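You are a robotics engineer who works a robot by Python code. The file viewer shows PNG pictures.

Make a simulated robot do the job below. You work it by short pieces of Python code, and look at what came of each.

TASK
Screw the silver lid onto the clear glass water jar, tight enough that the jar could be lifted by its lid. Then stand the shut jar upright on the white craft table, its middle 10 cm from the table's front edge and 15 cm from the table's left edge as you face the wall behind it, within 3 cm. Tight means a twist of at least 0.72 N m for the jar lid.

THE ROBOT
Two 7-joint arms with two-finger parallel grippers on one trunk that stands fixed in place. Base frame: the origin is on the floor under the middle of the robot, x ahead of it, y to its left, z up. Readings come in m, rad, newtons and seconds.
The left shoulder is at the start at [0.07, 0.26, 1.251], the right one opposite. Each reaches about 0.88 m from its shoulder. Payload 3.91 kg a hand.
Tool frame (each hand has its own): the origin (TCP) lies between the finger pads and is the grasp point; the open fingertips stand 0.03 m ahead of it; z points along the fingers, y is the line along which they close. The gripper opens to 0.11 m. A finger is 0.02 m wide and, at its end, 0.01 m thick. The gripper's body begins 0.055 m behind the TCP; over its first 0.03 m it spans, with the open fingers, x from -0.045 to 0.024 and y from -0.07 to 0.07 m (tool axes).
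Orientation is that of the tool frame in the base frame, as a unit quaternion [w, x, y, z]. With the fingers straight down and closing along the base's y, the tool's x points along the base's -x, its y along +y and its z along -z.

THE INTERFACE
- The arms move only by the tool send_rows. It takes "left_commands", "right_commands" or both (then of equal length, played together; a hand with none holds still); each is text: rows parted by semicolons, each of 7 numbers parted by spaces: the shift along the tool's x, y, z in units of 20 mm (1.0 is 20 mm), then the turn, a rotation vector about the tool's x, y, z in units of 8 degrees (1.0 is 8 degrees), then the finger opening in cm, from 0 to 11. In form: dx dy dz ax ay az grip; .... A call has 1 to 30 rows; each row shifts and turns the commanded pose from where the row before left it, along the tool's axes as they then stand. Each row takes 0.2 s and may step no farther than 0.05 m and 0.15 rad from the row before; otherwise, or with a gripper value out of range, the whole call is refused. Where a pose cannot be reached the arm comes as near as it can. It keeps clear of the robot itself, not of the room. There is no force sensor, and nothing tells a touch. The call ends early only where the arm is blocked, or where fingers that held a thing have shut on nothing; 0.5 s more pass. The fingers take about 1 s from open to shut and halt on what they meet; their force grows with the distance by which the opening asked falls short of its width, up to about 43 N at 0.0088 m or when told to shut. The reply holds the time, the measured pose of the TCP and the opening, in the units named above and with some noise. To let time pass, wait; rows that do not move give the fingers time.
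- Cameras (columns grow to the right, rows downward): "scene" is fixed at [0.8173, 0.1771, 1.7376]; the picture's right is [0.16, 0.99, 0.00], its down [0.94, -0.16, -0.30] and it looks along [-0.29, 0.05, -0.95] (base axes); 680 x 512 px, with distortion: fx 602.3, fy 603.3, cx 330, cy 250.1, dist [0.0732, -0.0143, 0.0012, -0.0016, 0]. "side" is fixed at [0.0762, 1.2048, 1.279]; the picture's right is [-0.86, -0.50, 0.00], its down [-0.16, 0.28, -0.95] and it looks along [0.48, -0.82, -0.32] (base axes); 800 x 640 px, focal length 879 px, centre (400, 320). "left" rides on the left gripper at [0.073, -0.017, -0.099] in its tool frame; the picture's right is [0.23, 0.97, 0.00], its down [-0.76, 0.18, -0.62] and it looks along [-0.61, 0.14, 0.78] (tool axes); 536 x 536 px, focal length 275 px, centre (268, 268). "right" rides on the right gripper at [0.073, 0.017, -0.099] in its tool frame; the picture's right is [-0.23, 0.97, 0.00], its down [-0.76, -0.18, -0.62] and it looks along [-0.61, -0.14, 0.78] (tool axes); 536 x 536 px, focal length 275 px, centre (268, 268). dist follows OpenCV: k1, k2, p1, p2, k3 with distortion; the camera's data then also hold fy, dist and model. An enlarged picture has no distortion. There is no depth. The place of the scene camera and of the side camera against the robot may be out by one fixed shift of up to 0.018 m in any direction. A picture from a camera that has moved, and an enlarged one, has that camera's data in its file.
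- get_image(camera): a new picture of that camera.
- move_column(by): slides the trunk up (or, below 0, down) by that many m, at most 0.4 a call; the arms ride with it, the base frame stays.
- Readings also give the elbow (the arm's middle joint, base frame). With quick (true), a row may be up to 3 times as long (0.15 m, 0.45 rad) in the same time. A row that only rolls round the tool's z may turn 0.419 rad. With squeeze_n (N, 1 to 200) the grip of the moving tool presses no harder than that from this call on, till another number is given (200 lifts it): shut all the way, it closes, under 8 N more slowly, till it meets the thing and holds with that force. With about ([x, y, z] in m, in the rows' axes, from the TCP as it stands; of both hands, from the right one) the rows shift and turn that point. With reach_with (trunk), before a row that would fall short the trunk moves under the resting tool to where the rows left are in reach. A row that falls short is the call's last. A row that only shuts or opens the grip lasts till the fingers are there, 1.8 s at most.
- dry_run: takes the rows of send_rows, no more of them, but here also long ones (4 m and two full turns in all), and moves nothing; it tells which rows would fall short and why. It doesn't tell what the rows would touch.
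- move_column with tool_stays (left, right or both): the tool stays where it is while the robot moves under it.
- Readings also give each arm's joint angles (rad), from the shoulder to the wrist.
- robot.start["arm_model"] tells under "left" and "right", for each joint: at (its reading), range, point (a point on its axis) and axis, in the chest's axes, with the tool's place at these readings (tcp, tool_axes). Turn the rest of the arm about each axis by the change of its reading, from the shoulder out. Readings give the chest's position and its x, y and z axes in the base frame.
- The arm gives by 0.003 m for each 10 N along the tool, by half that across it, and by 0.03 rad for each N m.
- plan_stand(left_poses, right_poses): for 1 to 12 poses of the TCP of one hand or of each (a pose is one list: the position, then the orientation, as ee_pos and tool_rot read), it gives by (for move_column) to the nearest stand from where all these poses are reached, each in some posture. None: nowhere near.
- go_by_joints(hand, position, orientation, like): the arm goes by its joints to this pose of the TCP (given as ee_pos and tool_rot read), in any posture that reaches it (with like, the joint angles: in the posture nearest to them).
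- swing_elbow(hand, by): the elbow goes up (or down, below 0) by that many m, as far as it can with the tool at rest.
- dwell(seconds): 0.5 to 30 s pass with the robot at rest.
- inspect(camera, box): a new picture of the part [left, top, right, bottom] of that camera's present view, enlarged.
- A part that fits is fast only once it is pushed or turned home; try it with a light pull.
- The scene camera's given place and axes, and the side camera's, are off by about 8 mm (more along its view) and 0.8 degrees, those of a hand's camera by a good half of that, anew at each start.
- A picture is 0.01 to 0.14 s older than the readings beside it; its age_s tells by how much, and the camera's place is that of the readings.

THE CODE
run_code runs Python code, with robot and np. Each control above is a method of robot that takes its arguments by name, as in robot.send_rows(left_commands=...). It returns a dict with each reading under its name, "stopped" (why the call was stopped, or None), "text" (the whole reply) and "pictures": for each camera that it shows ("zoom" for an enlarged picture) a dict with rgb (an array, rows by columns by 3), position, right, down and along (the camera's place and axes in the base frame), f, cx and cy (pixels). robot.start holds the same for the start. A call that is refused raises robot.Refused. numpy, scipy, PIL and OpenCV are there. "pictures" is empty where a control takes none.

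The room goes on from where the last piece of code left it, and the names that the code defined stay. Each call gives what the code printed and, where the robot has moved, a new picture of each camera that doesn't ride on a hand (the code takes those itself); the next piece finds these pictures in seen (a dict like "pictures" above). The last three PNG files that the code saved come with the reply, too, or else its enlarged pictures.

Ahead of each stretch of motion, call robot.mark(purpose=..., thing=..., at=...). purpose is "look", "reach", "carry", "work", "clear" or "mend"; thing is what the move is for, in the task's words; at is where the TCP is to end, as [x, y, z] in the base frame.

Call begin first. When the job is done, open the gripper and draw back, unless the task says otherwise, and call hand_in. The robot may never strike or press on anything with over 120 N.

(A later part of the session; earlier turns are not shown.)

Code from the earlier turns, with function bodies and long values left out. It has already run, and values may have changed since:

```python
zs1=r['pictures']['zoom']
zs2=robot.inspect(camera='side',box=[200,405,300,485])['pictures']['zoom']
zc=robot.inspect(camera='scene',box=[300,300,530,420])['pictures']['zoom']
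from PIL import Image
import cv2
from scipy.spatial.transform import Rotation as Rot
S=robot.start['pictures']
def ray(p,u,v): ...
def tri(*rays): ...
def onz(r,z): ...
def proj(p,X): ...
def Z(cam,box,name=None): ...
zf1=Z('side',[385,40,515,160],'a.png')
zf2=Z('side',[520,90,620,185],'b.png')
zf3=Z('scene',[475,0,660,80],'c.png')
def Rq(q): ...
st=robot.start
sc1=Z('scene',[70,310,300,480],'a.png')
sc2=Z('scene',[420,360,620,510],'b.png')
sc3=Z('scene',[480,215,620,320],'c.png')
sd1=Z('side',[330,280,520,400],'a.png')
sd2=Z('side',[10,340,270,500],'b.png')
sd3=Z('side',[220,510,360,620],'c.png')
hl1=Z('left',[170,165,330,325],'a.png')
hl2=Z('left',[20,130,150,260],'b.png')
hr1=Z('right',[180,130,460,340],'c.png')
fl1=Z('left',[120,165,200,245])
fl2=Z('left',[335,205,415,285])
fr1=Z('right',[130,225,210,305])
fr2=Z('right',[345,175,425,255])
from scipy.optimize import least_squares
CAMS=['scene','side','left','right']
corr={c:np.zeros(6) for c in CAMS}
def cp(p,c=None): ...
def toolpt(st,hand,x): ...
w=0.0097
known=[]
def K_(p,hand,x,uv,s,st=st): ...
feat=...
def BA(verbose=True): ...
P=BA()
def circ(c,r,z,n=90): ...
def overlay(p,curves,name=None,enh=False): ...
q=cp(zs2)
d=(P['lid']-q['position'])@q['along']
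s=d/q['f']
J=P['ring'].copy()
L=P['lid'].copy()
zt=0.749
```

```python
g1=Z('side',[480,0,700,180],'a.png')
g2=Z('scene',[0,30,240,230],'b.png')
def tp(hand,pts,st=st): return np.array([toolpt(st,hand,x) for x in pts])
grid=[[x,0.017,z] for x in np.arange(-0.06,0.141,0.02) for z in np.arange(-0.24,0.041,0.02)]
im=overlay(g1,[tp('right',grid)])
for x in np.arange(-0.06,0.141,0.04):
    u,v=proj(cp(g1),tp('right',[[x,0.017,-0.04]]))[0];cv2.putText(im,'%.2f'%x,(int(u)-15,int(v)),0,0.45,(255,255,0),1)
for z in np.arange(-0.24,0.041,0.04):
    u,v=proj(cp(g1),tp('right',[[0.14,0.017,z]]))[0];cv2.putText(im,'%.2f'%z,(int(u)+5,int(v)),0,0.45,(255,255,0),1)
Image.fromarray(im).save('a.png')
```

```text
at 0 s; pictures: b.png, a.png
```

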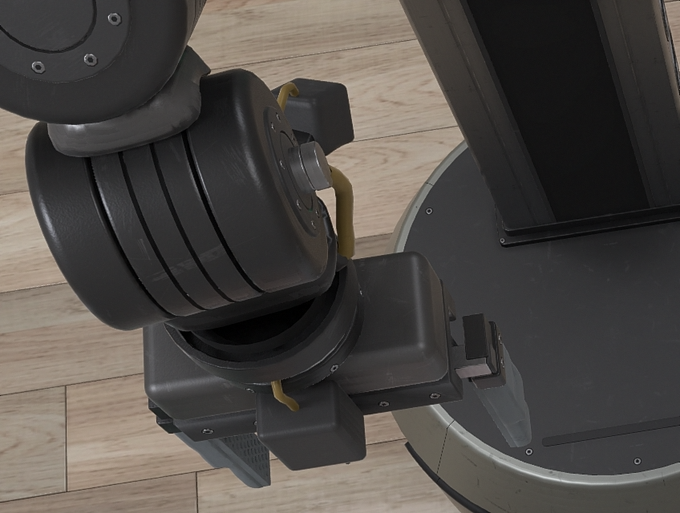

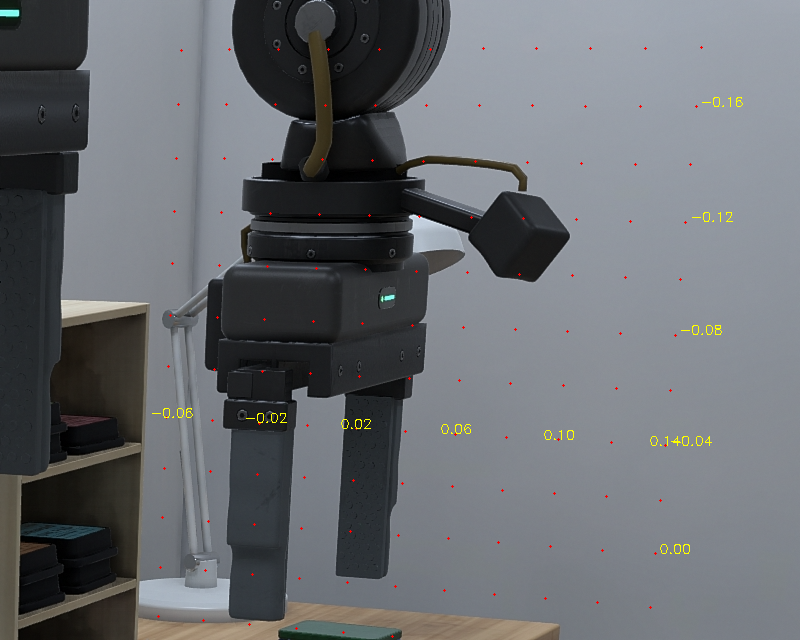

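```python
AM=robot.start['arm_model']
def fk(hand,q,cz=1.2507,pts=False):
    m=AM[hand];R=np.eye(3);t=np.zeros(3);PP=[]
    for i in range(7):
        p=np.array(m['point'][i]);a=np.array(m['axis'][i]);a/=np.linalg.norm(a)
        PP.append(R@p+t+[0,0,cz])
        Ri=Rot.from_rotvec(a*(q[i]-m['at'][i])).as_matrix()
        t=t+R@(p-Ri@p);R=R@Ri
    X=R@np.array(m['tcp'])+t+[0,0,cz];RR=R@np.array(m['tool_axes']).T
    return (X,RR,PP) if pts else (X,RR)
def ik(hand,X,R,q0,cz,mar=0.05):
    rg=np.array(AM[hand]['range']);lo=rg[:,0]+mar;hi=rg[:,1]-mar
    q0=np.clip(q0,lo+1e-4,hi-1e-4)
    def f(q):
        x,r=fk(hand,q,cz);return np.r_[(x-X),0.3*Rot.from_matrix(r@R.T).as_rotvec(),0.001*(q-q0)]
    s=least_squares(f,q0,bounds=(lo,hi));return s.x,np.linalg.norm(s.fun[:6])
def quat(R):
    q=Rot.from_matrix(R).as_quat();return [q[3],q[0],q[1],q[2]]
Rz=lambda d:Rot.from_euler('z',d,degrees=True).as_matrix()
Ry=lambda d:Rot.from_euler('y',d,degrees=True).as_matrix()
RD=np.diag([-1.,1,-1])
def ori(az,lean): return Rz(az)@Ry(-lean)@RD   # fingers lean outward (toward az) by lean from straight down
print(ori(0,75).round(2))
for lean in (0,8,12,15,18,22,26):
    R=ori(13,lean);X=np.array([L[0],L[1],0.757])-R[:,2]*0.026
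    r=robot.plan_stand(left_poses=[list(X)+quat(R)])
    print(lean,r['text'][:200])
    for cz in (1.0,1.05,1.1,1.15):
        q,e=ik('left',X,R,np.array(st['left_joint angles']),cz);print('   ',cz,q.round(2),round(e,4))
for az in (30,45,60,75,90):
    R=ori(az,75);X=np.array([J[0],J[1],0.785])-R[:,2]*0.01
    print(az,robot.plan_stand(right_poses=[list(X)+quat(R)])['text'][:200])
    for cz in (1.0,1.05,1.1,1.15):
        q,e=ik('right',X,R,np.array(st['right_joint angles']),cz);print('   ',cz,q.round(2),round(e,4))
```

```text
[[-0.26  0.    0.97]
 [ 0.    1.    0.  ]
 [-0.97  0.   -0.26]]
0 by: None
    1.0 [-1.1   2.52  0.67  1.21 -0.83  0.48  2.48] 0.1296
    1.05 [-1.1   2.52  0.56  1.28 -0.68  0.46  2.56] 0.1419
    1.1 [-1.1   2.52  0.46  1.34 -0.56  0.42  2.63] 0.1604
    1.15 [-1.1   2.52  0.38  1.4  -0.46  0.37  2.68] 0.1843
8 by: None
    1.0 [-1.1   2.52  0.67  1.24 -0.78  0.38  2.5 ] 0.1059
    1.05 [-1.1   2.52  0.55  1.31 -0.64  0.35  2.58] 0.1203
    1.1 [-1.1   2.52  0.45  1.37 -0.52  0.31  2.65] 0.141
    1.15 [-1.1   2.52  0.37  1.44 -0.42  0.26  2.69] 0.1671
12 by: None
    1.0 [-1.1   2.52  0.66  1.25 -0.75  0.33  2.52] 0.0947
    1.05 [-1.1   2.52  0.54  1.33 -0.61  0.3   2.6 ] 0.1104
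    1.1 [-1.1   2.52  0.45  1.39 -0.49  0.25  2.65] 0.1324
    1.15 [-1.1   2.52  0.36  1.45 -0.4   0.2   2.69] 0.1597
15 by: None
    1.0 [-1.1   2.52  0.66  1.27 -0.73  0.29  2.53] 0.0867
    1.05 [-1.1   2.52  0.54  1.34 -0.59  0.25  2.6 ] 0.1034
    1.1 [-1.1   2.52  0.44  1.41 -0.47  0.2   2.66] 0.1264
    1.15 [-1.1   2.52  0.36  1.47 -0.38  0.15  2.69] 0.1546
18 by: -0.3
    1.0 [-1.1   2.52  0.65  1.28 -0.71  0.24  2.54] 0.0791
    1.05 [-1.1   2.52  0.53  1.36 -0.56  0.2   2.61] 0.0968
    1.1 [-1.1   2.52  0.43  1.42 -0.45  0.16  2.66] 0.1209
    1.15 [-1.1   2.52  0.35  1.48 -0.36  0.11  2.7 ] 0.15
22 by: -0.3
    1.0 [-1.1   2.52  0.64  1.31 -0.67  0.18  2.56] 0.0696
    1.05 [-1.1   2.52  0.52  1.38 -0.53  0.14  2.63] 0.0889
    1.1 [-1.1   2.52  0.42  1.45 -0.42  0.09  2.67] 0.1143
    1.15 [-1.1   2.52  0.34  1.5  -0.33  0.05  2.7 ] 0.1448
26 by: -0.3
    1.0 [-1.1   2.52  0.63  1.33 -0.63  0.12  2.58] 0.061
    1.05 [-1.1   2.52  0.51  1.41 -0.5   0.07  2.64] 0.0819
    1.1 [-1.1   2.52  0.41  1.47 -0.39  0.02  2.68] 0.1088
    1.15 [-1.1   2.52  0.33  1.52 -0.3  -0.02  2.7 ] 0.1405
30 by: -0.4
    1.0 [ 1.94 -0.35 -2.37  1.6  -0.68 -0.99 -2.95] 0.1157
    1.05 [ 1.83 -0.35 -2.38  1.57 -0.7  -1.06 -2.95] 0.129
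    1.1 [ 1.74 -0.35 -2.41  1.54 -0.71 -1.12 -2.95] 0.1441
    1.15 [ 1.65 -0.35 -2.45  1.5  -0.7  -1.16 -2.95] 0.1609
45 by: -0.4
    1.0 [ 2.02 -0.35 -2.41  1.7  -0.56 -1.   -2.95] 0.1636
    1.05 [ 1.9  -0.35 -2.41  1.69 -0.63 -1.09 -2.95] 0.1766
    1.1 [ 1.79 -0.35 -2.43  1.66 -0.68 -1.17 -2.95] 0.191
    1.15 [ 1.7  -0.35 -2.46  1.62 -0.7  -1.22 -2.95] 0.2069
60 by: -0.4
    1.0 [ 2.07 -0.35 -2.4   1.79 -0.53 -1.04 -2.95] 0.2229
    1.05 [ 1.93 -0.35 -2.38  1.8  -0.69 -1.19 -2.95] 0.2346
    1.1 [ 1.8  -0.35 -2.39  1.78 -0.79 -1.3  -2.95] 0.2474
    1.15 [ 1.69 -0.35 -2.42  1.75 -0.85 -1.37 -2.95] 0.2617
75 by: -0.4
    1.0 [ 2.02 -0.35 -2.31  1.94 -0.78 -1.27 -2.95] 0.2865
    1.05 [ 1.85 -0.35 -2.32  1.94 -0.96 -1.42 -2.95] 0.2952
    1.1 [ 1.72 -0.35 -2.35  1.91 -1.06 -1.52 -2.95] 0.3053
    1.15 [ 1.53 -0.35 -2.52  1.82 -1.42 -1.87 -2.49] 0.3049
90 by: None
    1.0 [ 2.24 -0.35 -2.52  1.57  0.06 -0.44 -2.95] 0.3507
    1.05 [ 1.74 -0.35 -2.52  1.99 -1.42 -1.96 -2.39] 0.3311
    1.1 [ 1.65 -0.35 -2.52  1.95 -1.42 -1.96 -2.46] 0.3413
    1.15 [ 1.57 -0.35 -2.52  1.91 -1.42 -1.94 -2.52] 0.354
at 0 s; pictures: scene, side
```

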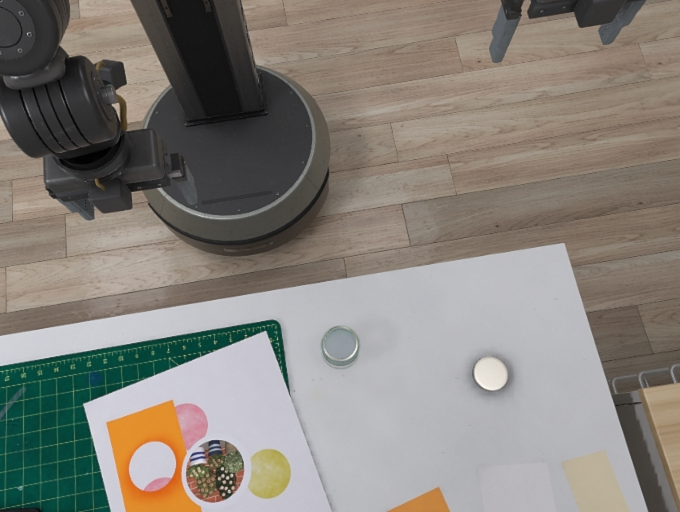

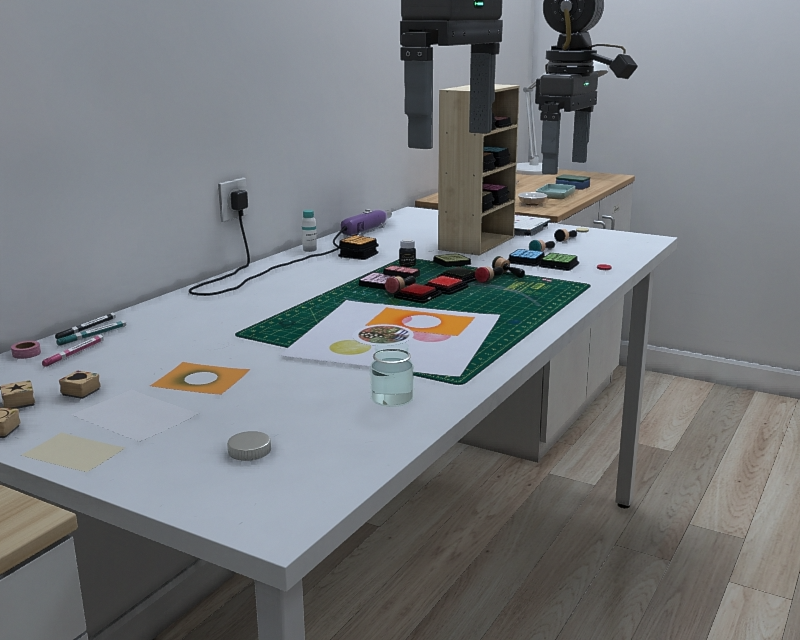

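```python
rng=np.random.default_rng(0)
def ikall(hand,X,R,cz,n=12,mar=0.05):
    rg=np.array(AM[hand]['range']);out=[]
    for i in range(n):
        q,e=ik(hand,X,R,rng.uniform(rg[:,0],rg[:,1]),cz,mar);out.append((e,q))
    out.sort(key=lambda a:a[0]);return out
import time;t0=time.time()
def show(hand,X,R,cz,n=8,k=4):
    o=ikall(hand,X,R,cz,n)
    for e,q in o[:k]:
        if e<o[0][0]+0.001: print('     ',round(e,4),q.round(2),'elbow',fk(hand,q,cz,True)[2][3].round(2))
for lean in (12,15,18,22):
    R=ori(13,lean);X=np.array([L[0],L[1],0.757])-R[:,2]*0.026
    for cz in (0.9,0.95,1.0):
        print('lid',lean,cz);show('left',X,R,cz,6,3)
print(time.time()-t0)
```

```text
lid 12 0.9
      0.0214 [ 1.89  0.2   2.52  0.46  1.01  0.91 -2.26] elbow [0.43 0.35 0.99]
lid 12 0.95
      0.0 [ 1.45  0.16 -0.    0.34  0.67 -1.58 -0.6 ] elbow [0.44 0.32 0.93]
      0.0001 [ 1.55  0.15  0.08  0.13  0.71 -1.44 -0.64] elbow [0.44 0.32 0.97]
lid 12 1.0
      0.0 [ 1.27  0.18  0.03  0.56  0.36 -1.63 -0.31] elbow [0.43 0.33 0.92]
lid 15 0.9
      0.0 [ 1.47  0.29  0.13  0.45 -0.77 -1.69  0.67] elbow [0.43 0.37 0.89]
lid 15 0.95
      0.0086 [ 1.78  0.24 -2.52  0.37 -1.05  0.78  2.18] elbow [0.44 0.33 1.  ]
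lid 15 1.0
      0.0 [ 1.43  0.33 -0.15  0.24 -0.91 -1.3   0.87] elbow [0.43 0.38 0.98]
      0.0 [ 1.19  0.19  0.04  0.73  0.26 -1.66 -0.22] elbow [0.43 0.33 0.89]
      0.0001 [ 1.45  0.33 -0.19  0.19 -0.92 -1.26  0.87] elbow [0.43 0.38 0.99]
lid 18 0.9
      0.0 [ 1.29  0.22  0.08  0.83 -0.07 -1.81  0.06] elbow [0.43 0.34 0.83]
lid 18 0.95
      0.0001 [ 1.84  0.29 -2.52  0.54 -0.95  0.69  2.3 ] elbow [0.43 0.35 1.02]
lid 18 1.0
      0.0 [ 1.2   0.15  0.01  0.69  0.72 -1.6  -0.62] elbow [0.43 0.32 0.9 ]
      0.0 [ 1.31  0.34 -0.02  0.48 -0.99 -1.41  0.93] elbow [0.42 0.38 0.94]
      0.0 [ 1.16  0.17  0.01  0.77  0.53 -1.64 -0.45] elbow [0.42 0.32 0.88]
lid 22 0.9
      0.0 [ 1.7   0.11  0.59  0.08  1.26 -0.91 -1.26] elbow [0.44 0.32 0.97]
      0.0 [ 1.98  0.34 -2.52  0.73 -0.92  0.6   2.38] elbow [0.41 0.37 1.02]
lid 22 0.95
      0.0 [ 1.18  0.23  0.22  0.88 -0.63 -1.71  0.52] elbow [0.42 0.35 0.84]
      0.0 [ 1.14  0.21  0.1   0.97 -0.04 -1.74  0.03] elbow [0.42 0.34 0.82]
      0.0001 [ 1.71  0.31 -1.62  0.23 -1.32 -0.02  1.71] elbow [0.44 0.35 1.  ]
lid 22 1.0
      0.0 [ 1.06  0.2   0.11  0.96 -0.02 -1.65  0.02] elbow [0.41 0.34 0.85]
      0.0 [ 1.1   0.24  0.19  0.89 -0.56 -1.62  0.48] elbow [0.41 0.35 0.86]
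      0.0 [ 1.09  0.23  0.18  0.91 -0.49 -1.63  0.41] elbow [0.41 0.35 0.86]
2.701176404953003
at 0 s; pictures: none, as the robot has not moved
```

```python
FL=Rz(180)
for cz in (0.85,0.9,0.95,1.0,1.05):
    R=ori(0,0);print('jar top',cz);show('left',np.array([J[0],J[1],0.85]),R,cz,6,3)
    print('goal',cz);show('left',np.array([0.676,0.449,0.85]),R,cz,6,2)
    R=ori(38,75)@FL;print('hold',cz);show('right',np.array([J[0],J[1],0.785])-R[:,2]*0.01,R,cz,6,3)
```

```text
jar top 0.85
      0.0234 [ 1.8  -0.05  0.24  0.08 -0.62 -1.96  0.69] elbow [0.43 0.25 0.97]
goal 0.85
      0.0158 [ 1.82  0.35  0.14  0.08 -0.61 -1.96  0.27] elbow [0.41 0.39 0.97]
      0.0158 [ 1.82  0.35  0.14  0.08 -0.61 -1.96  0.27] elbow [0.41 0.39 0.97]
hold 0.85
      0.0 [ 1.36 -0.05 -1.2   1.33 -0.41 -0.76 -1.73] elbow [ 0.44 -0.21  0.78]
      0.0 [ 1.52 -0.03 -1.45  1.33 -0.39 -0.69 -1.45] elbow [ 0.45 -0.22  0.83]
      0.0 [ 1.   -0.27 -0.65  1.34 -0.3  -0.93 -2.52] elbow [ 0.39 -0.14  0.68]
jar top 0.9
      0.0202 [ 1.72 -0.19 -0.28  0.08  0.94 -1.96 -0.76] elbow [0.43 0.18 0.98]
      0.0202 [ 1.72 -0.19 -0.28  0.08  0.94 -1.96 -0.76] elbow [0.43 0.18 0.98]
      0.0204 [ 2.07 -0.06 -2.52  0.65 -1.36  1.04  2.16] elbow [0.41 0.22 1.06]
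goal 0.9
      0.0126 [ 1.73  0.38  0.25  0.08 -0.93 -1.96  0.56] elbow [0.41 0.41 0.99]
      0.0126 [ 1.72  0.22 -0.34  0.08  0.93 -1.96 -1.16] elbow [0.43 0.33 0.99]
hold 0.9
      0.0 [ 1.15 -0.09 -1.08  1.32 -0.26 -0.78 -2.06] elbow [ 0.42 -0.2   0.76]
jar top 0.95
      0.0084 [ 1.98 -0.07 -2.52  0.61 -1.33  1.01  2.18] elbow [0.42 0.22 1.08]
goal 0.95
      0.0055 [ 1.64  0.39  0.33  0.08 -1.17 -1.96  0.78] elbow [0.41 0.41 1.  ]
hold 0.95
      0.0 [ 0.95 -0.15 -0.93  1.29 -0.13 -0.74 -2.42] elbow [ 0.38 -0.18  0.75]
      0.0 [ 1.9  -0.32 -2.52  1.29  0.01 -0.63 -0.52] elbow [ 0.41 -0.12  1.04]
jar top 1.0
      0.0001 [ 1.86 -0.1  -2.52  0.48 -1.36  0.99  2.11] elbow [0.44 0.2  1.08]
      0.0001 [ 1.93 -0.05 -2.52  0.67 -1.2   0.96  2.3 ] elbow [0.43 0.22 1.11]
goal 1.0
      0.0 [ 1.54  0.39  0.39  0.13 -1.33 -1.96  0.9 ] elbow [0.42 0.42 1.02]
      0.0001 [ 1.54  0.21 -0.37  0.13  1.33 -1.96 -1.51] elbow [0.44 0.33 1.02]
hold 1.0
      0.0 [ 1.22 -0.04 -1.54  1.22  0.   -0.63 -1.81] elbow [ 0.42 -0.21  0.87]
      0.0 [ 1.11 -0.06 -1.36  1.22 -0.01 -0.63 -2.02] elbow [ 0.41 -0.21  0.84]
      0.0 [ 1.39 -0.06 -1.82  1.22  0.03 -0.63 -1.5 ] elbow [ 0.44 -0.21  0.92]
jar top 1.05
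      0.0014 [ 1.5  -0.22 -0.15  0.08  1.42 -1.71 -1.18] elbow [0.44 0.17 1.06]
      0.0014 [ 1.5  -0.22 -0.15  0.08  1.42 -1.71 -1.18] elbow [0.44 0.17 1.06]
      0.0024 [ 1.43 -0.03  0.38  0.21 -1.42 -1.96  1.38] elbow [0.45 0.26 1.03]
goal 1.05
      0.0 [ 1.82  0.25  2.44  0.58  1.2   0.9  -2.47] elbow [0.43 0.37 1.12]
hold 1.05
      0.0 [ 1.6  -0.29 -2.49  1.13  0.14 -0.66 -0.8 ] elbow [ 0.43 -0.14  1.04]
      0.0 [ 1.61 -0.3  -2.52  1.13  0.14 -0.66 -0.77] elbow [ 0.43 -0.13  1.04]
      0.0 [ 0.76 -0.21 -0.87  1.13  0.   -0.52 -2.68] elbow [ 0.34 -0.16  0.8 ]
at 0 s; pictures: none, as the robot has not moved
```

```python
qn=np.array([1.0,0.2,0.0,0.9,0,-1.65,0.])
for cz in (1.0,1.05,1.08,1.11,1.14,1.17,1.2):
    print('cz',cz)
    for lean in (10,12,15,18,21,25):
        R=ori(13,lean);X=np.array([L[0],L[1],0.757])-R[:,2]*0.026
        q,e=ik('left',X,R,qn,cz);print('   lid',lean,round(e,4),q.round(2))
    q,e=ik('left',np.array([J[0],J[1],0.85]),ori(0,0),qn,cz);print('   top',round(e,4),q.round(2),fk('left',q,cz,True)[2][3].round(2))
    q,e=ik('left',np.array([.676,.449,0.87]),ori(0,0),qn,cz);print('   goal',round(e,4),q.round(2))
    R=ori(38,75)@FL
    q,e=ik('right',np.array([J[0],J[1],0.785])-R[:,2]*0.01,R,np.array([1.4,-.1,-2,1.1,0,-.6,-1.2]),cz);print('   hold',round(e,4),q.round(2),fk('right',q,cz,True)[2][3].round(2))
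```

```text
cz 1.0
   lid 10 0.0 [ 1.29  0.22  0.06  0.51  0.   -1.63 -0.  ]
   lid 12 0.0 [ 1.24  0.21  0.07  0.62  0.01 -1.66 -0.  ]
   lid 15 0.0 [ 1.17  0.21  0.09  0.75  0.01 -1.67 -0.01]
   lid 18 0.0 [ 1.12  0.2   0.1   0.85  0.01 -1.67 -0.01]
   lid 21 0.0 [ 1.08  0.2   0.1   0.94  0.01 -1.66 -0.01]
   lid 25 0.0 [ 1.02  0.19  0.11  1.04  0.01 -1.63 -0.01]
   top 0.0021 [ 1.56 -0.21 -0.38  0.08  1.4  -1.96 -1.17] [0.44 0.17 1.02]
   goal 0.0 [ 1.59  0.4   0.36  0.08 -1.3  -1.95  0.88]
   hold 0.0 [ 1.5  -0.1  -2.01  1.22  0.04 -0.64 -1.27] [ 0.44 -0.19  0.96]
cz 1.05
   lid 10 0.0 [ 1.25  0.21  0.07  0.42  0.   -1.51  0.  ]
   lid 12 0.0 [ 1.19  0.21  0.08  0.56  0.   -1.55 -0.  ]
   lid 15 0.0 [ 1.12  0.2   0.1   0.7   0.   -1.57 -0.  ]
   lid 18 0.0 [ 1.06  0.2   0.11  0.81  0.01 -1.57 -0.  ]
   lid 21 0.0 [ 1.02  0.19  0.12  0.9   0.01 -1.56 -0.  ]
   lid 25 0.0 [ 0.96  0.19  0.13  1.    0.01 -1.53 -0.  ]
   top 0.0014 [ 1.5   0.01  0.14  0.08 -1.42 -1.71  1.4 ] [0.45 0.27 1.06]
   goal 0.0 [ 1.5   0.41  0.28  0.12 -1.34 -1.83  0.91]
   hold 0.0 [ 1.42 -0.14 -2.09  1.13  0.15 -0.61 -1.3 ] [ 0.43 -0.18  0.98]
cz 1.08
   lid 10 0.0001 [ 1.27  0.22  0.07  0.28 -0.   -1.39  0.  ]
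   lid 12 0.0 [ 1.18  0.21  0.09  0.49 -0.   -1.46  0.  ]
   lid 15 0.0 [ 1.1   0.2   0.1   0.65  0.   -1.49  0.  ]
   lid 18 0.0 [ 1.04  0.2   0.11  0.76  0.   -1.5   0.  ]
   lid 21 0.0 [ 0.99  0.19  0.12  0.85  0.   -1.49 -0.  ]
   lid 25 0.0 [ 0.93  0.18  0.13  0.96  0.   -1.46  0.  ]
   top 0.0009 [ 1.35 -0.04  0.38  0.3  -1.42 -1.96  1.36] [0.45 0.26 1.03]
   goal 0.0 [ 1.37  0.36  0.45  0.29 -1.34 -1.96  0.88]
   hold 0.0 [ 1.36 -0.16 -2.14  1.05  0.2  -0.58 -1.31] [ 0.43 -0.17  0.99]
cz 1.11
   lid 10 0.004 [ 1.28  0.22  0.06  0.18  0.   -1.29  0.  ]
   lid 12 0.0 [ 1.2   0.21  0.08  0.35 -0.   -1.35  0.  ]
   lid 15 0.0 [ 1.09  0.2   0.1   0.57 -0.   -1.41  0.  ]
   lid 18 0.0 [ 1.02  0.19  0.12  0.7  -0.   -1.42  0.  ]
   lid 21 0.0 [ 0.97  0.19  0.13  0.8  -0.   -1.41  0.01]
   lid 25 0.0 [ 0.91  0.18  0.14  0.9  -0.   -1.39  0.01]
   top 0.0001 [ 1.26 -0.06  0.38  0.43 -1.35 -1.96  1.27] [0.44 0.25 1.02]
   goal 0.0001 [ 1.28  0.33  0.48  0.42 -1.28 -1.96  0.79]
   hold 0.0 [ 1.29 -0.19 -2.18  0.95  0.25 -0.54 -1.32] [ 0.42 -0.16  0.99]
cz 1.14
   lid 10 0.0098 [ 1.23  0.21  0.07  0.18  0.   -1.23  0.  ]
   lid 12 0.0039 [ 1.23  0.21  0.07  0.18  0.   -1.21  0.  ]
   lid 15 0.0 [ 1.11  0.2   0.1   0.44 -0.01 -1.29  0.01]
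   lid 18 0.0 [ 1.02  0.19  0.12  0.6  -0.01 -1.32  0.01]
   lid 21 0.0 [ 0.96  0.19  0.13  0.72 -0.01 -1.32  0.01]
   lid 25 0.0 [ 0.89  0.18  0.14  0.83 -0.01 -1.3   0.01]
   top 0.0001 [ 1.11 -0.1   0.33  0.68 -1.08 -1.96  0.99] [0.42 0.23 1.  ]
   goal 0.0001 [ 1.15  0.28  0.49  0.63 -1.06 -1.96  0.57]
   hold 0.0 [ 1.22 -0.22 -2.21  0.83  0.29 -0.49 -1.32] [ 0.4  -0.15  1.  ]
cz 1.17
   lid 10 0.0167 [ 1.19  0.21  0.08  0.18  0.   -1.18  0.  ]
   lid 12 0.0109 [ 1.19  0.21  0.08  0.18  0.   -1.15  0.  ]
   lid 15 0.0024 [ 1.18  0.21  0.09  0.18  0.   -1.11  0.  ]
   lid 18 0.0 [ 1.04  0.2   0.11  0.46 -0.01 -1.2   0.01]
   lid 21 0.0 [ 0.97  0.19  0.12  0.61 -0.01 -1.22  0.02]
   lid 25 0.0 [ 0.89  0.18  0.14  0.74 -0.02 -1.21  0.02]
   top 0.0 [ 0.94 -0.09 -0.08  0.95  0.04 -1.89  0.08] [0.39 0.22 0.97]
   goal 0.0 [ 0.97  0.25  0.21  0.92 -0.1  -1.91 -0.23]
   hold 0.0 [ 1.14 -0.27 -2.25  0.68  0.32 -0.42 -1.31] [ 0.39 -0.14  1.  ]
cz 1.2
   lid 10 0.0247 [ 1.15  0.21  0.09  0.18  0.   -1.13  0.  ]
   lid 12 0.0191 [ 1.14  0.21  0.09  0.18  0.   -1.1   0.  ]
   lid 15 0.0108 [ 1.14  0.21  0.09  0.18  0.   -1.05  0.  ]
   lid 18 0.0027 [ 1.13  0.2   0.1   0.18 -0.   -1.    0.  ]
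   lid 21 0.0 [ 1.    0.19  0.11  0.44 -0.01 -1.09  0.02]
   lid 25 0.0 [ 0.9   0.18  0.13  0.62 -0.02 -1.1   0.03]
   top 0.0 [ 0.92 -0.09 -0.08  0.9   0.04 -1.82  0.08] [0.39 0.22 1.  ]
   goal 0.0 [ 0.94  0.25  0.21  0.87 -0.11 -1.83 -0.22]
   hold 0.0 [ 1.02 -0.35 -2.29  0.41  0.35 -0.29 -1.28] [ 0.36 -0.11  1.  ]
at 0 s; pictures: none, as the robot has not moved
```

```python
from scipy.spatial import cKDTree
def boxpts(x,y,z,s=0.004):
    g=[np.linspace(a,b,max(2,int((b-a)/s)+1)) for a,b in (x,y,z)]
    G=np.stack(np.meshgrid(*g,indexing='ij'),-1)
    m=np.zeros(G.shape[:3],bool);m[[0,-1]]=1;m[:,[0,-1]]=1;m[:,:,[0,-1]]=1
    return G[m]
def handpts(hand,op):
    h=op/2;cy=0.017 if hand=='right' else -0.017
    B=[boxpts((-.024,.024),(-.056,.056),(-.10,-.055)),boxpts((-.045,-.024),(-.016,.016),(-.10,-.06)),
       boxpts((-.034,.034),(-.034,.034),(-.15,-.10)),boxpts((.03,.06),(cy-.02,cy+.02),(-.13,-.113)),
       boxpts((-.046,.046),(-.046,.046),(-.236,-.15))]
    cam=boxpts((-.015,.015),(-.015,.015),(-.015,.015))@Ry(-38).T+[.08,cy*1.15,-.112];B.append(cam)
    for s in(-1,1):
        B.append(boxpts((-.01,.01),sorted((s*h,s*(h+.01))),(0,.03)));B.append(boxpts((-.012,.012),sorted((s*h,s*(h+.016))),(-.065,0)))
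    return np.vstack(B)
def clear(XL,RL,oL,XR,RR,oR=.063):
    a=handpts('left',oL)@RL.T+XL;b=handpts('right',oR)@RR.T+XR
    d,i=cKDTree(b).query(a);k=d.argmin();return round(d[k],4),((a[k]-XL)@RL).round(3),((b[i[k]]-XR)@RR).round(3)
cz=1.155
for azr,ln,h,de in ((38,75,.035,.012),(42,77,.036,.012),(42,75,.034,.015)):
    RR=ori(azr,ln)@FL;XR=np.array([J[0],J[1],zt+h])-RR[:,2]*de
    print('right',azr,ln,h,de,'lowest',(handpts('right',.063)@RR.T+XR)[:,2].min()-zt, ik('right',XR,RR,np.array([1.2,-.2,-2.1,.8,.3,-.5,-1.3]),cz))
    for az in (-25,-40,-60,-90,-130):
        RL=ori(az,18)@FL;XL=np.array([J[0],J[1],.826])-RL[:,2]*.026
        q,e=ik('left',XL,RL,np.array([1,0,0,.9,0,-1.8,2.4]),cz)
        print('   cone',az,clear(XL,RL,.055,XR,RR),q.round(2),round(e,4))
    print('   straight',[clear(np.array([J[0],J[1],.849]),ori(a,0),.07,XR,RR)[0].item() for a in range(0,360,30)])
RL=ori(-5,18)@FL;XL=np.array([L[0],L[1],0.757])-RL[:,2]*0.026
print(ik('left',XL,RL,np.array([1,.2,0,.7,0,-1.4,2.7]),cz))
Xp=XL-RL[:,2]*0.08
qL,e=ik('left',Xp,RL,np.array([1,.2,0,.7,0,-1.4,2.7]),cz);print(qL,e)
q0=np.array(st['left_joint angles'])
for s in np.linspace(0,1,11):
    X,R,PP=fk('left',q0+(qL-q0)*s,cz,True);print(X.round(3),R[:,2].round(2),R[:,0].round(2),PP[3].round(2))
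```

```text
right 38 75 0.035 0.012 lowest 0.010168309064373382 (array([ 1.1696029 , -0.2316991 , -2.19140938,  0.77529042,  0.31324056, -0.45214889, -1.36522853]), np.float64(8.278925818629381e-07))
   cone -25 (np.float64(0.0187), array([-0.008,  0.056, -0.055]), array([ 0.083,  0.005, -0.091])) [ 0.76 -0.1  -0.01  1.34  0.18 -1.81  2.61] 0.0
   cone -40 (np.float64(0.0198), array([-0.01 ,  0.038,  0.021]), array([ 0.024, -0.004, -0.055])) [ 0.78 -0.14  0.13  1.3   0.05 -1.84  2.38] 0.0
   cone -60 (np.float64(0.0199), array([0.01 , 0.037, 0.03 ]), array([ 0.024,  0.004, -0.055])) [ 0.85 -0.17  0.28  1.2  -0.1  -1.88  2.1 ] 0.0
   cone -90 (np.float64(0.0157), array([-0.01 ,  0.037,  0.03 ]), array([ 0.012, -0.032, -0.02 ])) [ 0.97 -0.15  0.42  0.97 -0.33 -1.93  1.76] 0.0
   cone -130 (np.float64(0.0222), array([-0.01 ,  0.038,  0.03 ]), array([ 0.012, -0.04 , -0.   ])) [ 1.2  -0.04  0.37  0.41 -0.5  -1.84  1.31] 0.0
   straight [0.0128, 0.0176, 0.0153, 0.0132, 0.0126, 0.0131, 0.0128, 0.0176, 0.0153, 0.0132, 0.0126, 0.0131]
right 42 77 0.036 0.012 lowest 0.008349822997422707 (array([ 1.15680158, -0.22544753, -2.22444335,  0.73299179,  0.38487441, -0.35951098, -1.37491706]), np.float64(2.062486035384384e-06))
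   cone -25 (np.float64(0.0214), array([-0.01 ,  0.037,  0.021]), array([ 0.024,  0.004, -0.055])) [ 0.76 -0.1  -0.01  1.34  0.18 -1.81  2.61] 0.0
   cone -40 (np.float64(0.0214), array([-0.01 ,  0.038,  0.026]), array([ 0.024, -0.004, -0.055])) [ 0.78 -0.14  0.13  1.3   0.05 -1.84  2.38] 0.0
   cone -60 (np.float64(0.0206), array([-0.01 ,  0.038,  0.03 ]), array([ 0.012, -0.031, -0.028])) [ 0.85 -0.17  0.28  1.2  -0.1  -1.88  2.1 ] 0.0
   cone -90 (np.float64(0.0163), array([-0.01 ,  0.037,  0.03 ]), array([ 0.012, -0.032, -0.016])) [ 0.97 -0.15  0.42  0.97 -0.33 -1.93  1.76] 0.0
   cone -130 (np.float64(0.0226), array([-0.006,  0.038,  0.03 ]), array([ 0.012, -0.039,  0.   ])) [ 1.2  -0.04  0.37  0.41 -0.5  -1.84  1.31] 0.0
   straight [0.0135, 0.017, 0.016, 0.0137, 0.0138, 0.014, 0.0135, 0.017, 0.016, 0.0137, 0.0138, 0.014]
right 42 75 0.034 0.015 lowest 0.009944766199680988 (array([ 1.17938701, -0.2103997 , -2.21154154,  0.78276459,  0.33983113, -0.37554291, -1.37100419]), np.float64(1.2113855512554645e-06))
   cone -25 (np.float64(0.0221), array([0.01 , 0.038, 0.03 ]), array([ 0.012,  0.031, -0.024])) [ 0.76 -0.1  -0.01  1.34  0.18 -1.81  2.61] 0.0
   cone -40 (np.float64(0.023), array([-0.01 ,  0.038,  0.026]), array([ 0.024, -0.004, -0.055])) [ 0.78 -0.14  0.13  1.3   0.05 -1.84  2.38] 0.0
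   cone -60 (np.float64(0.0209), array([-0.01 ,  0.038,  0.03 ]), array([ 0.012, -0.032, -0.028])) [ 0.85 -0.17  0.28  1.2  -0.1  -1.88  2.1 ] 0.0
   cone -90 (np.float64(0.0171), array([-0.01 ,  0.037,  0.03 ]), array([ 0.012, -0.032, -0.016])) [ 0.97 -0.15  0.42  0.97 -0.33 -1.93  1.76] 0.0
   cone -130 (np.float64(0.0242), array([-0.002,  0.037,  0.03 ]), array([ 0.012, -0.036,  0.   ])) [ 1.2  -0.04  0.37  0.41 -0.5  -1.84  1.31] 0.0
   straight [0.014, 0.0179, 0.0167, 0.0141, 0.0153, 0.0149, 0.014, 0.0179, 0.0167, 0.0141, 0.0153, 0.0149]
(array([ 1.05801286,  0.19942645,  0.24519467,  0.48252716, -0.00805763, -1.25697149,  2.75252028]), np.float64(6.458954206181856e-06))
[ 0.96305232  0.1702066   0.25771877  0.93510072  0.04843787 -1.61192558  2.703508  ] 3.4190163516698077e-06
[0.462 0.461 1.103] [-0.  0. -1.] [-1.  0.  0.] [0.22 0.51 1.4 ]
[0.512 0.525 1.135] [ 0.4  -0.06 -0.92] [-0.91 -0.18 -0.38] [0.16 0.56 1.36]
[0.544 0.601 1.17 ] [ 0.71 -0.02 -0.7 ] [-0.64 -0.42 -0.64] [0.12 0.61 1.3 ]
[0.556 0.685 1.19 ] [ 0.89  0.11 -0.44] [-0.27 -0.65 -0.71] [0.1  0.63 1.23]
[0.553 0.765 1.179] [ 0.92  0.31 -0.25] [ 0.12 -0.81 -0.57] [0.1  0.64 1.15]
[0.55  0.824 1.131] [ 0.84  0.51 -0.19] [ 0.44 -0.85 -0.3 ] [0.12 0.63 1.07]
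[0.561 0.844 1.053] [ 0.72  0.63 -0.28] [ 0.66 -0.75  0.01] [0.17 0.6  1.01]
[0.594 0.812 0.965] [ 0.61  0.64 -0.47] [ 0.79 -0.56  0.27] [0.22 0.55 0.96]
[0.646 0.725 0.891] [ 0.52  0.5  -0.69] [ 0.85 -0.33  0.4 ] [0.28 0.49 0.94]
[0.7   0.59  0.852] [ 0.43  0.26 -0.86] [ 0.9  -0.16  0.41] [0.34 0.41 0.94]
[0.738 0.424 0.858] [ 0.31 -0.03 -0.95] [ 0.95 -0.08  0.31] [0.39 0.33 0.97]
at 0 s; pictures: none, as the robot has not moved
```

```python
def rows_from(X0,R0,poses,grips):
    out=[];X,R=np.array(X0),np.array(R0)
    if np.isscalar(grips): grips=[grips]*len(poses)
    for (X1,R1),g in zip(poses,grips):
        d=R.T@(X1-X)/0.02;a=np.degrees(Rot.from_matrix(R.T@R1).as_rotvec())/8
        out.append(' '.join('%.4f'%v for v in np.r_[d,a])+' %.2f'%g);X,R=X1,R1
    return '; '.join(out)
def ease(n):
    s=np.arange(1,n+1)/n;return 0.5*s+0.5*(s*s*(3-2*s))
def line(X0,R0,X1,R1,n=None,v=0.035,w=0.11):
    rv=Rot.from_matrix(R1@R0.T).as_rotvec()
    if n is None: n=int(max(1,np.ceil(np.linalg.norm(X1-X0)/v),np.ceil(np.linalg.norm(rv)/w)))
    return [(X0+(X1-X0)*s,Rot.from_rotvec(rv*s).as_matrix()@R0) for s in ease(n)]
def pose(r,h): return np.array(r[h+'_ee_pos']),Rq(r[h+'_tool_rot'])
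X0,R0=pose(st,'left')
for R1 in (ori(13,18),RL):
    print(robot.dry_run(left_commands=rows_from(X0,R0,line(X0,R0,Xp+[0,0,.095],R1,25),8))['text'])
RR=ori(42,76)@FL;XR=np.array([J[0],J[1],zt+.034])-RR[:,2]*.014
X0,R0=pose(st,'right')
XRp=XR-RR[:,2]*0.09
print(Rot.from_matrix(RR@R0.T).as_rotvec())
print(robot.dry_run(right_commands=rows_from(X0,R0,line(X0,R0,XRp+[0,0,.095],RR,25),11))['text'])
ps=[(X0+(XRp+[0,0,.095]-X0)*s, Rot.from_rotvec(Rz(42)@np.array([0,-np.radians(76)*s,0])).as_matrix()@Rz(222*s)@RD) for s in ease(30)]
print(np.abs(ps[-1][1]-RR).max())
print(robot.dry_run(right_commands=rows_from(X0,R0,ps,11))['text'])
qR,e=ik('right',XRp,RR,np.array([1.3,-.1,-2.0,1.2,.3,-.5,-1.5]),cz);print(qR,e)
q0=np.array(st['right_joint angles'])
for s in np.linspace(0,1,11):
    X,R,PP=fk('right',q0+(qR-q0)*s,cz,True);print(X.round(3),R[:,2].round(2),R[:,0].round(2),PP[3].round(2))
```

```text
left hand would fall short: row 18, 19, 20, 21, 22, 23, 24, 25 (row 18: joint 1, 2 at its end (1 is at the shoulder); short by 0.008 m and 0.0 rad; another posture of the arm reaches the last pose; with reach_with the robot looks for a place from which the rows are in reach)
left hand would fall short: row 9, 10, 11, 12, 13, 14, 15, 16, 17, 18, 19, 20, 21, 22, 23, 24, 25 (row 9: joint 5, 7 at its end (1 is at the shoulder); short by 0.009 m and 0.07 rad; another posture of the arm reaches the last pose; with reach_with the robot looks for a place from which the rows are in reach)
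[ 1.53923799  0.59085811 -1.97013479]
every row is in reach
2.0531835230556196e-16
right hand would fall short: row 4, 5, 6, 7, 8, 9, 10, 11, 12, 13, 14, 15, 16, 17, 18, 19, 20, 21, 22, 23, 24, 25 (row 4: joint 3, 7 at its end (1 is at the shoulder); short by 0.009 m and 0.14 rad; another posture of the arm reaches the last pose; with reach_with the robot looks for a place from which the rows are in reach)
[ 1.22053545  0.04947086 -2.14902115  1.34279751  0.50197276 -0.62008622 -1.66457257] 2.848326548409542e-06
[ 0.526 -0.023  1.003] [ 0.  0. -1.] [-1. -0. -0.] [ 0.38 -0.21  1.37]
[0.538 0.015 0.969] [ 0.02  0.16 -0.99] [-1.    0.09 -0.01] [ 0.4  -0.21  1.34]
[0.546 0.052 0.94 ] [ 0.05  0.32 -0.95] [-0.98  0.2   0.02] [ 0.42 -0.21  1.31]
[0.553 0.088 0.917] [ 0.08  0.47 -0.88] [-0.94  0.33  0.09] [ 0.43 -0.22  1.27]
[0.56  0.118 0.899] [ 0.12  0.6  -0.79] [-0.87  0.45  0.21] [ 0.44 -0.22  1.23]
[0.568 0.142 0.886] [ 0.19  0.71 -0.68] [-0.76  0.54  0.36] [ 0.45 -0.23  1.2 ]
[0.578 0.158 0.874] [ 0.27  0.78 -0.57] [-0.61  0.59  0.53] [ 0.45 -0.23  1.16]
[0.589 0.165 0.863] [ 0.37  0.81 -0.46] [-0.42  0.58  0.7 ] [ 0.45 -0.24  1.12]
[0.601 0.161 0.849] [ 0.48  0.8  -0.36] [-0.21  0.5   0.84] [ 0.44 -0.24  1.08]
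[0.611 0.147 0.831] [ 0.6   0.74 -0.28] [-0.    0.36  0.93] [ 0.43 -0.25  1.04]
[0.619 0.124 0.808] [ 0.72  0.65 -0.24] [0.18 0.16 0.97] [ 0.42 -0.25  1.01]
at 0 s; pictures: scene, side
```

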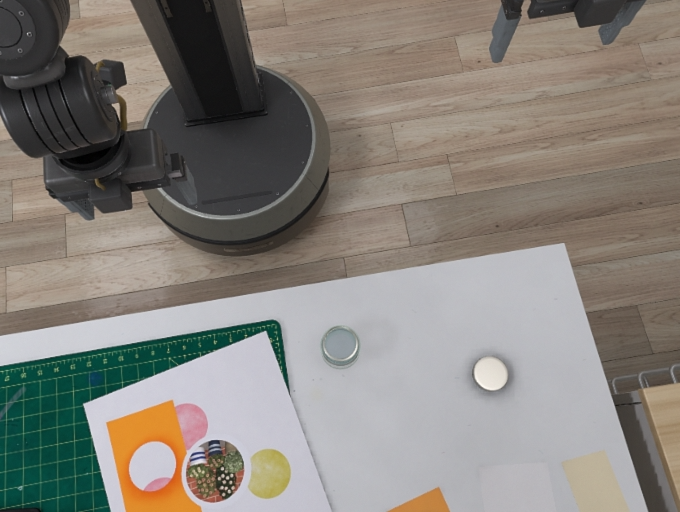

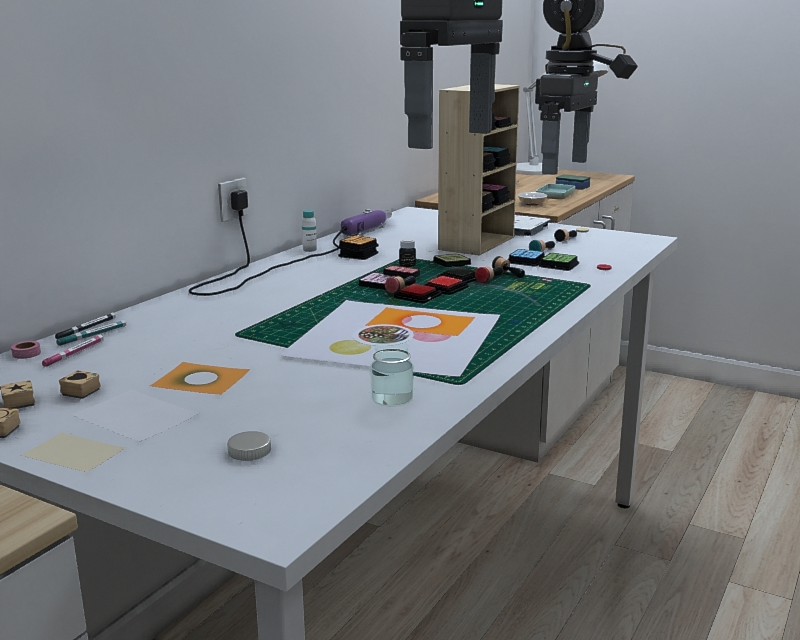

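```python
robot.mark(purpose='reach',thing='silver lid',at=[round(float(v),4) for v in XL])
try:
    r=robot.go_by_joints(hand='left',position=list(map(float,Xp+[0,0,.095])),orientation=list(map(float,quat(RL))),like=list(map(float,qL)))
    print(r['text'])
except robot.Refused as e: print('refused',e)
```

```text
t: 5.3
left_ee_pos: [0.7378, 0.4226, 0.9528]
left_tool_rot: [0.006, 0.987, -0.046, 0.154]
left_opening: 0.1099
left_joint angles: [0.965, 0.169, 0.253, 0.932, 0.068, -1.614, 2.683]
left_elbow: [0.3902, 0.328, 1.0619]
right_ee_pos: [0.5277, -0.0216, 1.0971]
right_tool_rot: [0.0, 0.0, 1.0, 0.0]
right_opening: 0.1101
right_joint angles: [2.236, -0.084, -2.293, 1.599, -0.768, 0.642, -3.011]
right_elbow: [0.3775, -0.2034, 1.4682]
trunk travel left (down, up): [-0.761, 0.179]
chest position: [0.0001, -0.0006, 1.2502]
chest axes: [[1.0, 0.0, -0.0002], [0.0, 1.0, -0.0002], [0.0002, 0.0002, 1.0]]
at 5 s; pictures: scene, side
```

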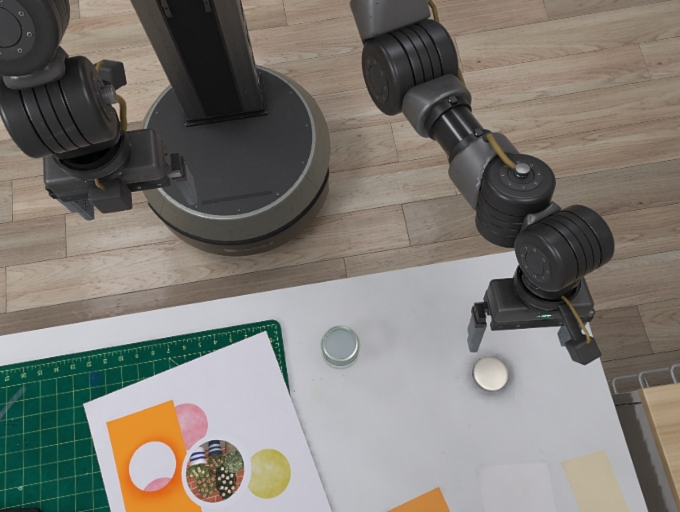

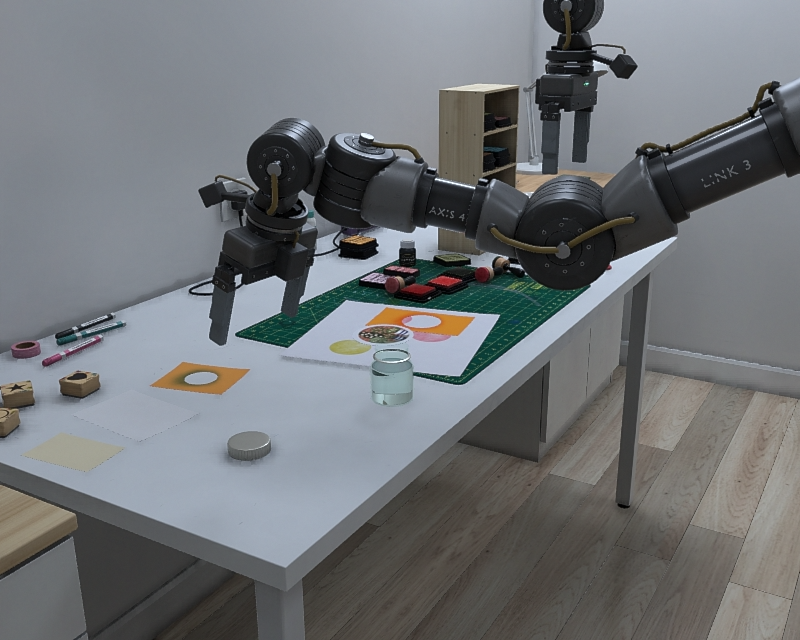

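```python
st1=r
def G(cam):
    p=robot.get_image(camera=cam)['pictures'][cam];p['cam']=cam;return p
def fpts(r,hand):
    h=r[hand+'_opening']/2
    return tp(hand,[[x,s*h,.03] for x in(-w,w) for s in(-1,1)],r)
l1=G('left')
zf4=Z('side',[195,255,325,360])
overlay(zf4,[fpts(r,'left')],'a.png');print(proj(cp(zf4),fpts(r,'left')).round(0))
r=robot.move_column(by=-0.095);print(r['text']);st2=r
l2=G('left')
zf5=Z('side',[195,340,335,470])
overlay(zf5,[fpts(r,'left')],'b.png');print(proj(cp(zf5),fpts(r,'left')).round(0))
cur=[circ(L,.0275,.7625,30),circ(J,.027,.816,20),np.array(list(P.values()))]
Image.fromarray(np.hstack([overlay(l1,cur),overlay(l2,cur)])).save('c.png')
```

```text
[[199. 533.]
 [594. 379.]
 [129. 484.]
 [526. 335.]]
t: 7.1
left_ee_pos: [0.7373, 0.4236, 0.858]
left_tool_rot: [0.005, 0.987, -0.042, 0.156]
left_opening: 0.1099
left_joint angles: [0.963, 0.171, 0.253, 0.935, 0.058, -1.613, 2.698]
left_elbow: [0.3932, 0.3336, 0.9705]
right_ee_pos: [0.5267, -0.0227, 1.0045]
right_tool_rot: [0.0, 0.0, 1.0, 0.0]
right_opening: 0.1101
right_joint angles: [2.236, -0.084, -2.292, 1.597, -0.77, 0.644, -3.011]
right_elbow: [0.3782, -0.2057, 1.3721]
trunk travel left (down, up): [-0.666, 0.274]
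chest position: [-0.0006, 0.0002, 1.1533]
chest axes: [[1.0, 0.0, 0.0003], [0.0, 1.0, 0.0], [-0.0003, 0.0, 1.0]]
[[240. 381.]
 [546. 232.]
 [185. 340.]
 [493. 195.]]
at 7 s; pictures: scene, side, a.png, b.png, c.png
```

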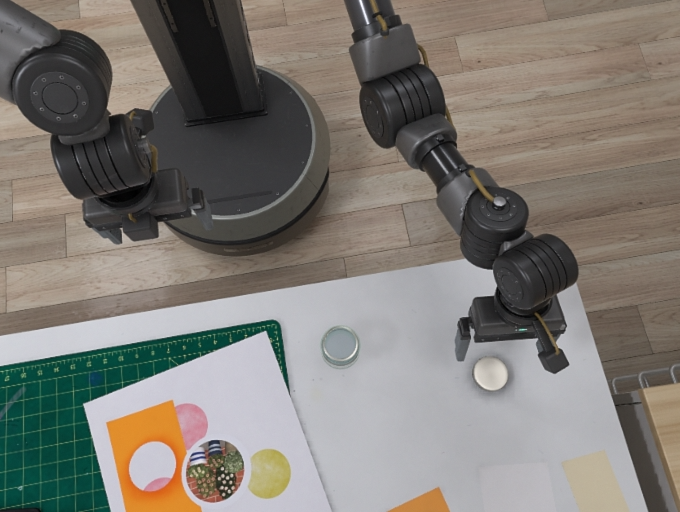

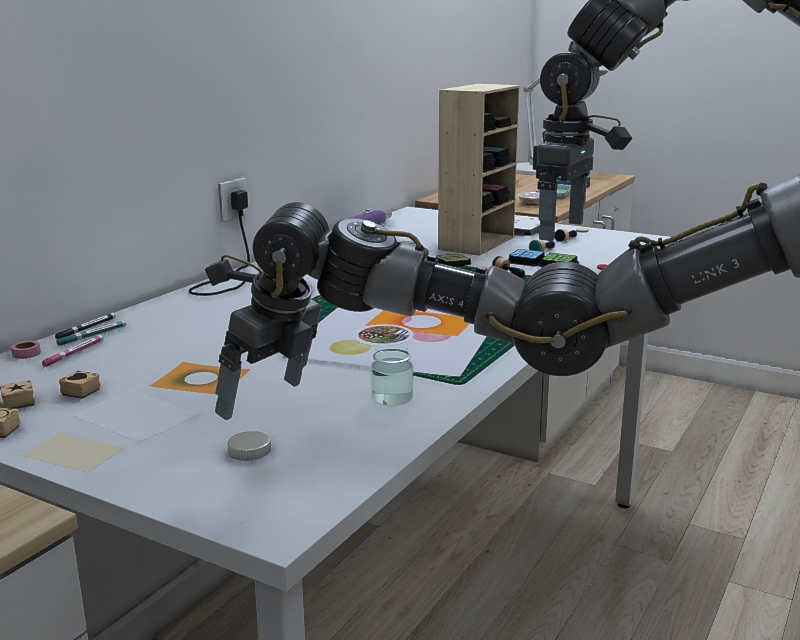

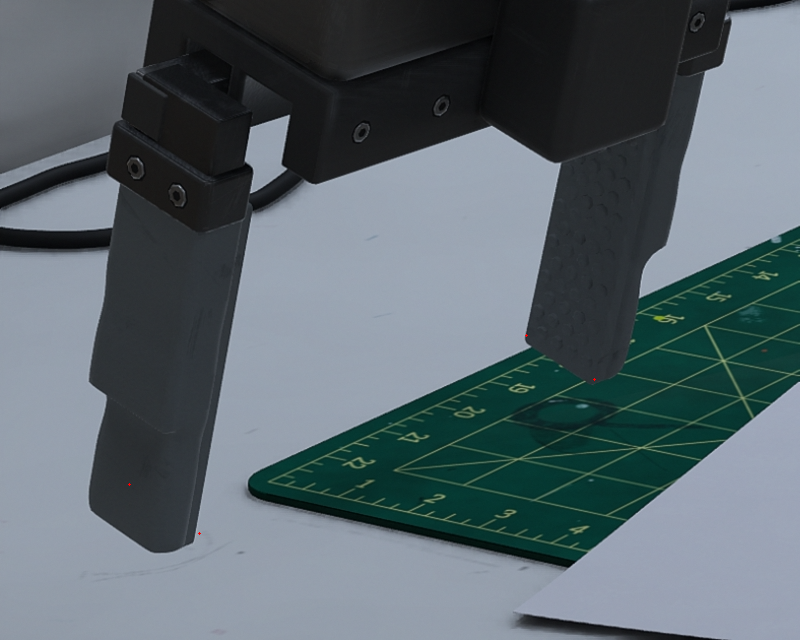

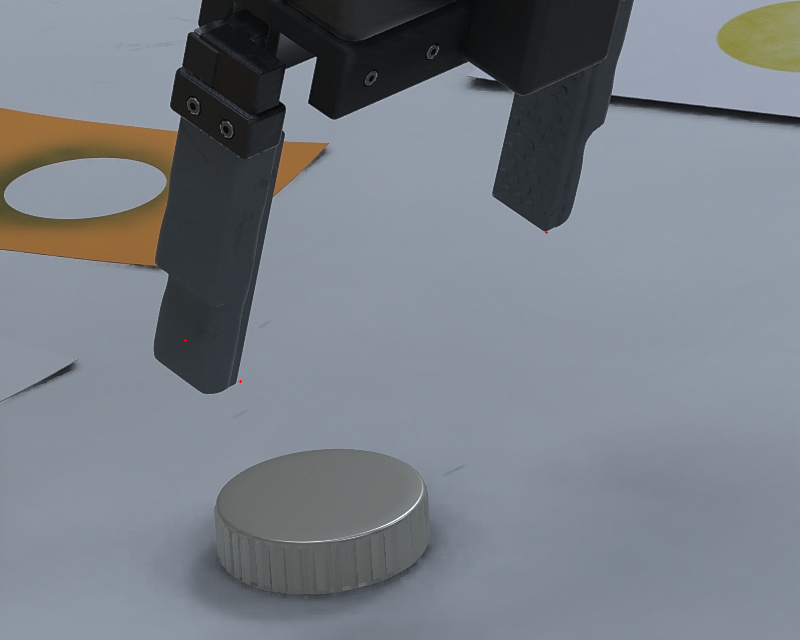

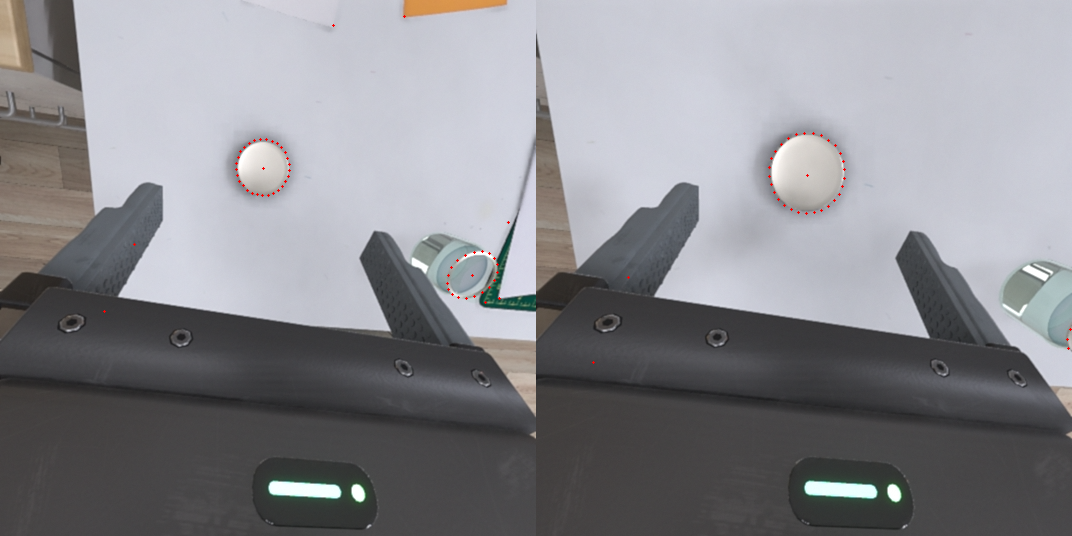

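```python
hl3=Z('left',[200,105,350,255]);zf6=Z('scene',[435,300,565,400])
overlay(hl3,[circ(L,.0272,.7622,40),L],'a.png');overlay(zf6,[fpts(r,'left'),circ(L,.0272,.7622,30)],'b.png')
print(proj(cp(hl3),L),proj(cp(zf6),fpts(r,'left')).round(0))
print(proj(cp(l1),np.array([P[k] for k in('lid','g1','o2','ring')])).round(1))
Image.fromarray(l1['rgb'][0:320,216:536]).resize((1280,1280),Image.BICUBIC).save('c.png')
```

```text
[[254.18748576 248.99801058]] [[518. 223.]
 [143. 253.]
 [535. 284.]
 [156. 315.]]
[[262.7 168. ]
 [332.8  25.3]
 [403.5  15.6]
 [471.7 275.4]]
at 7 s; pictures: a.png, b.png, c.png
```

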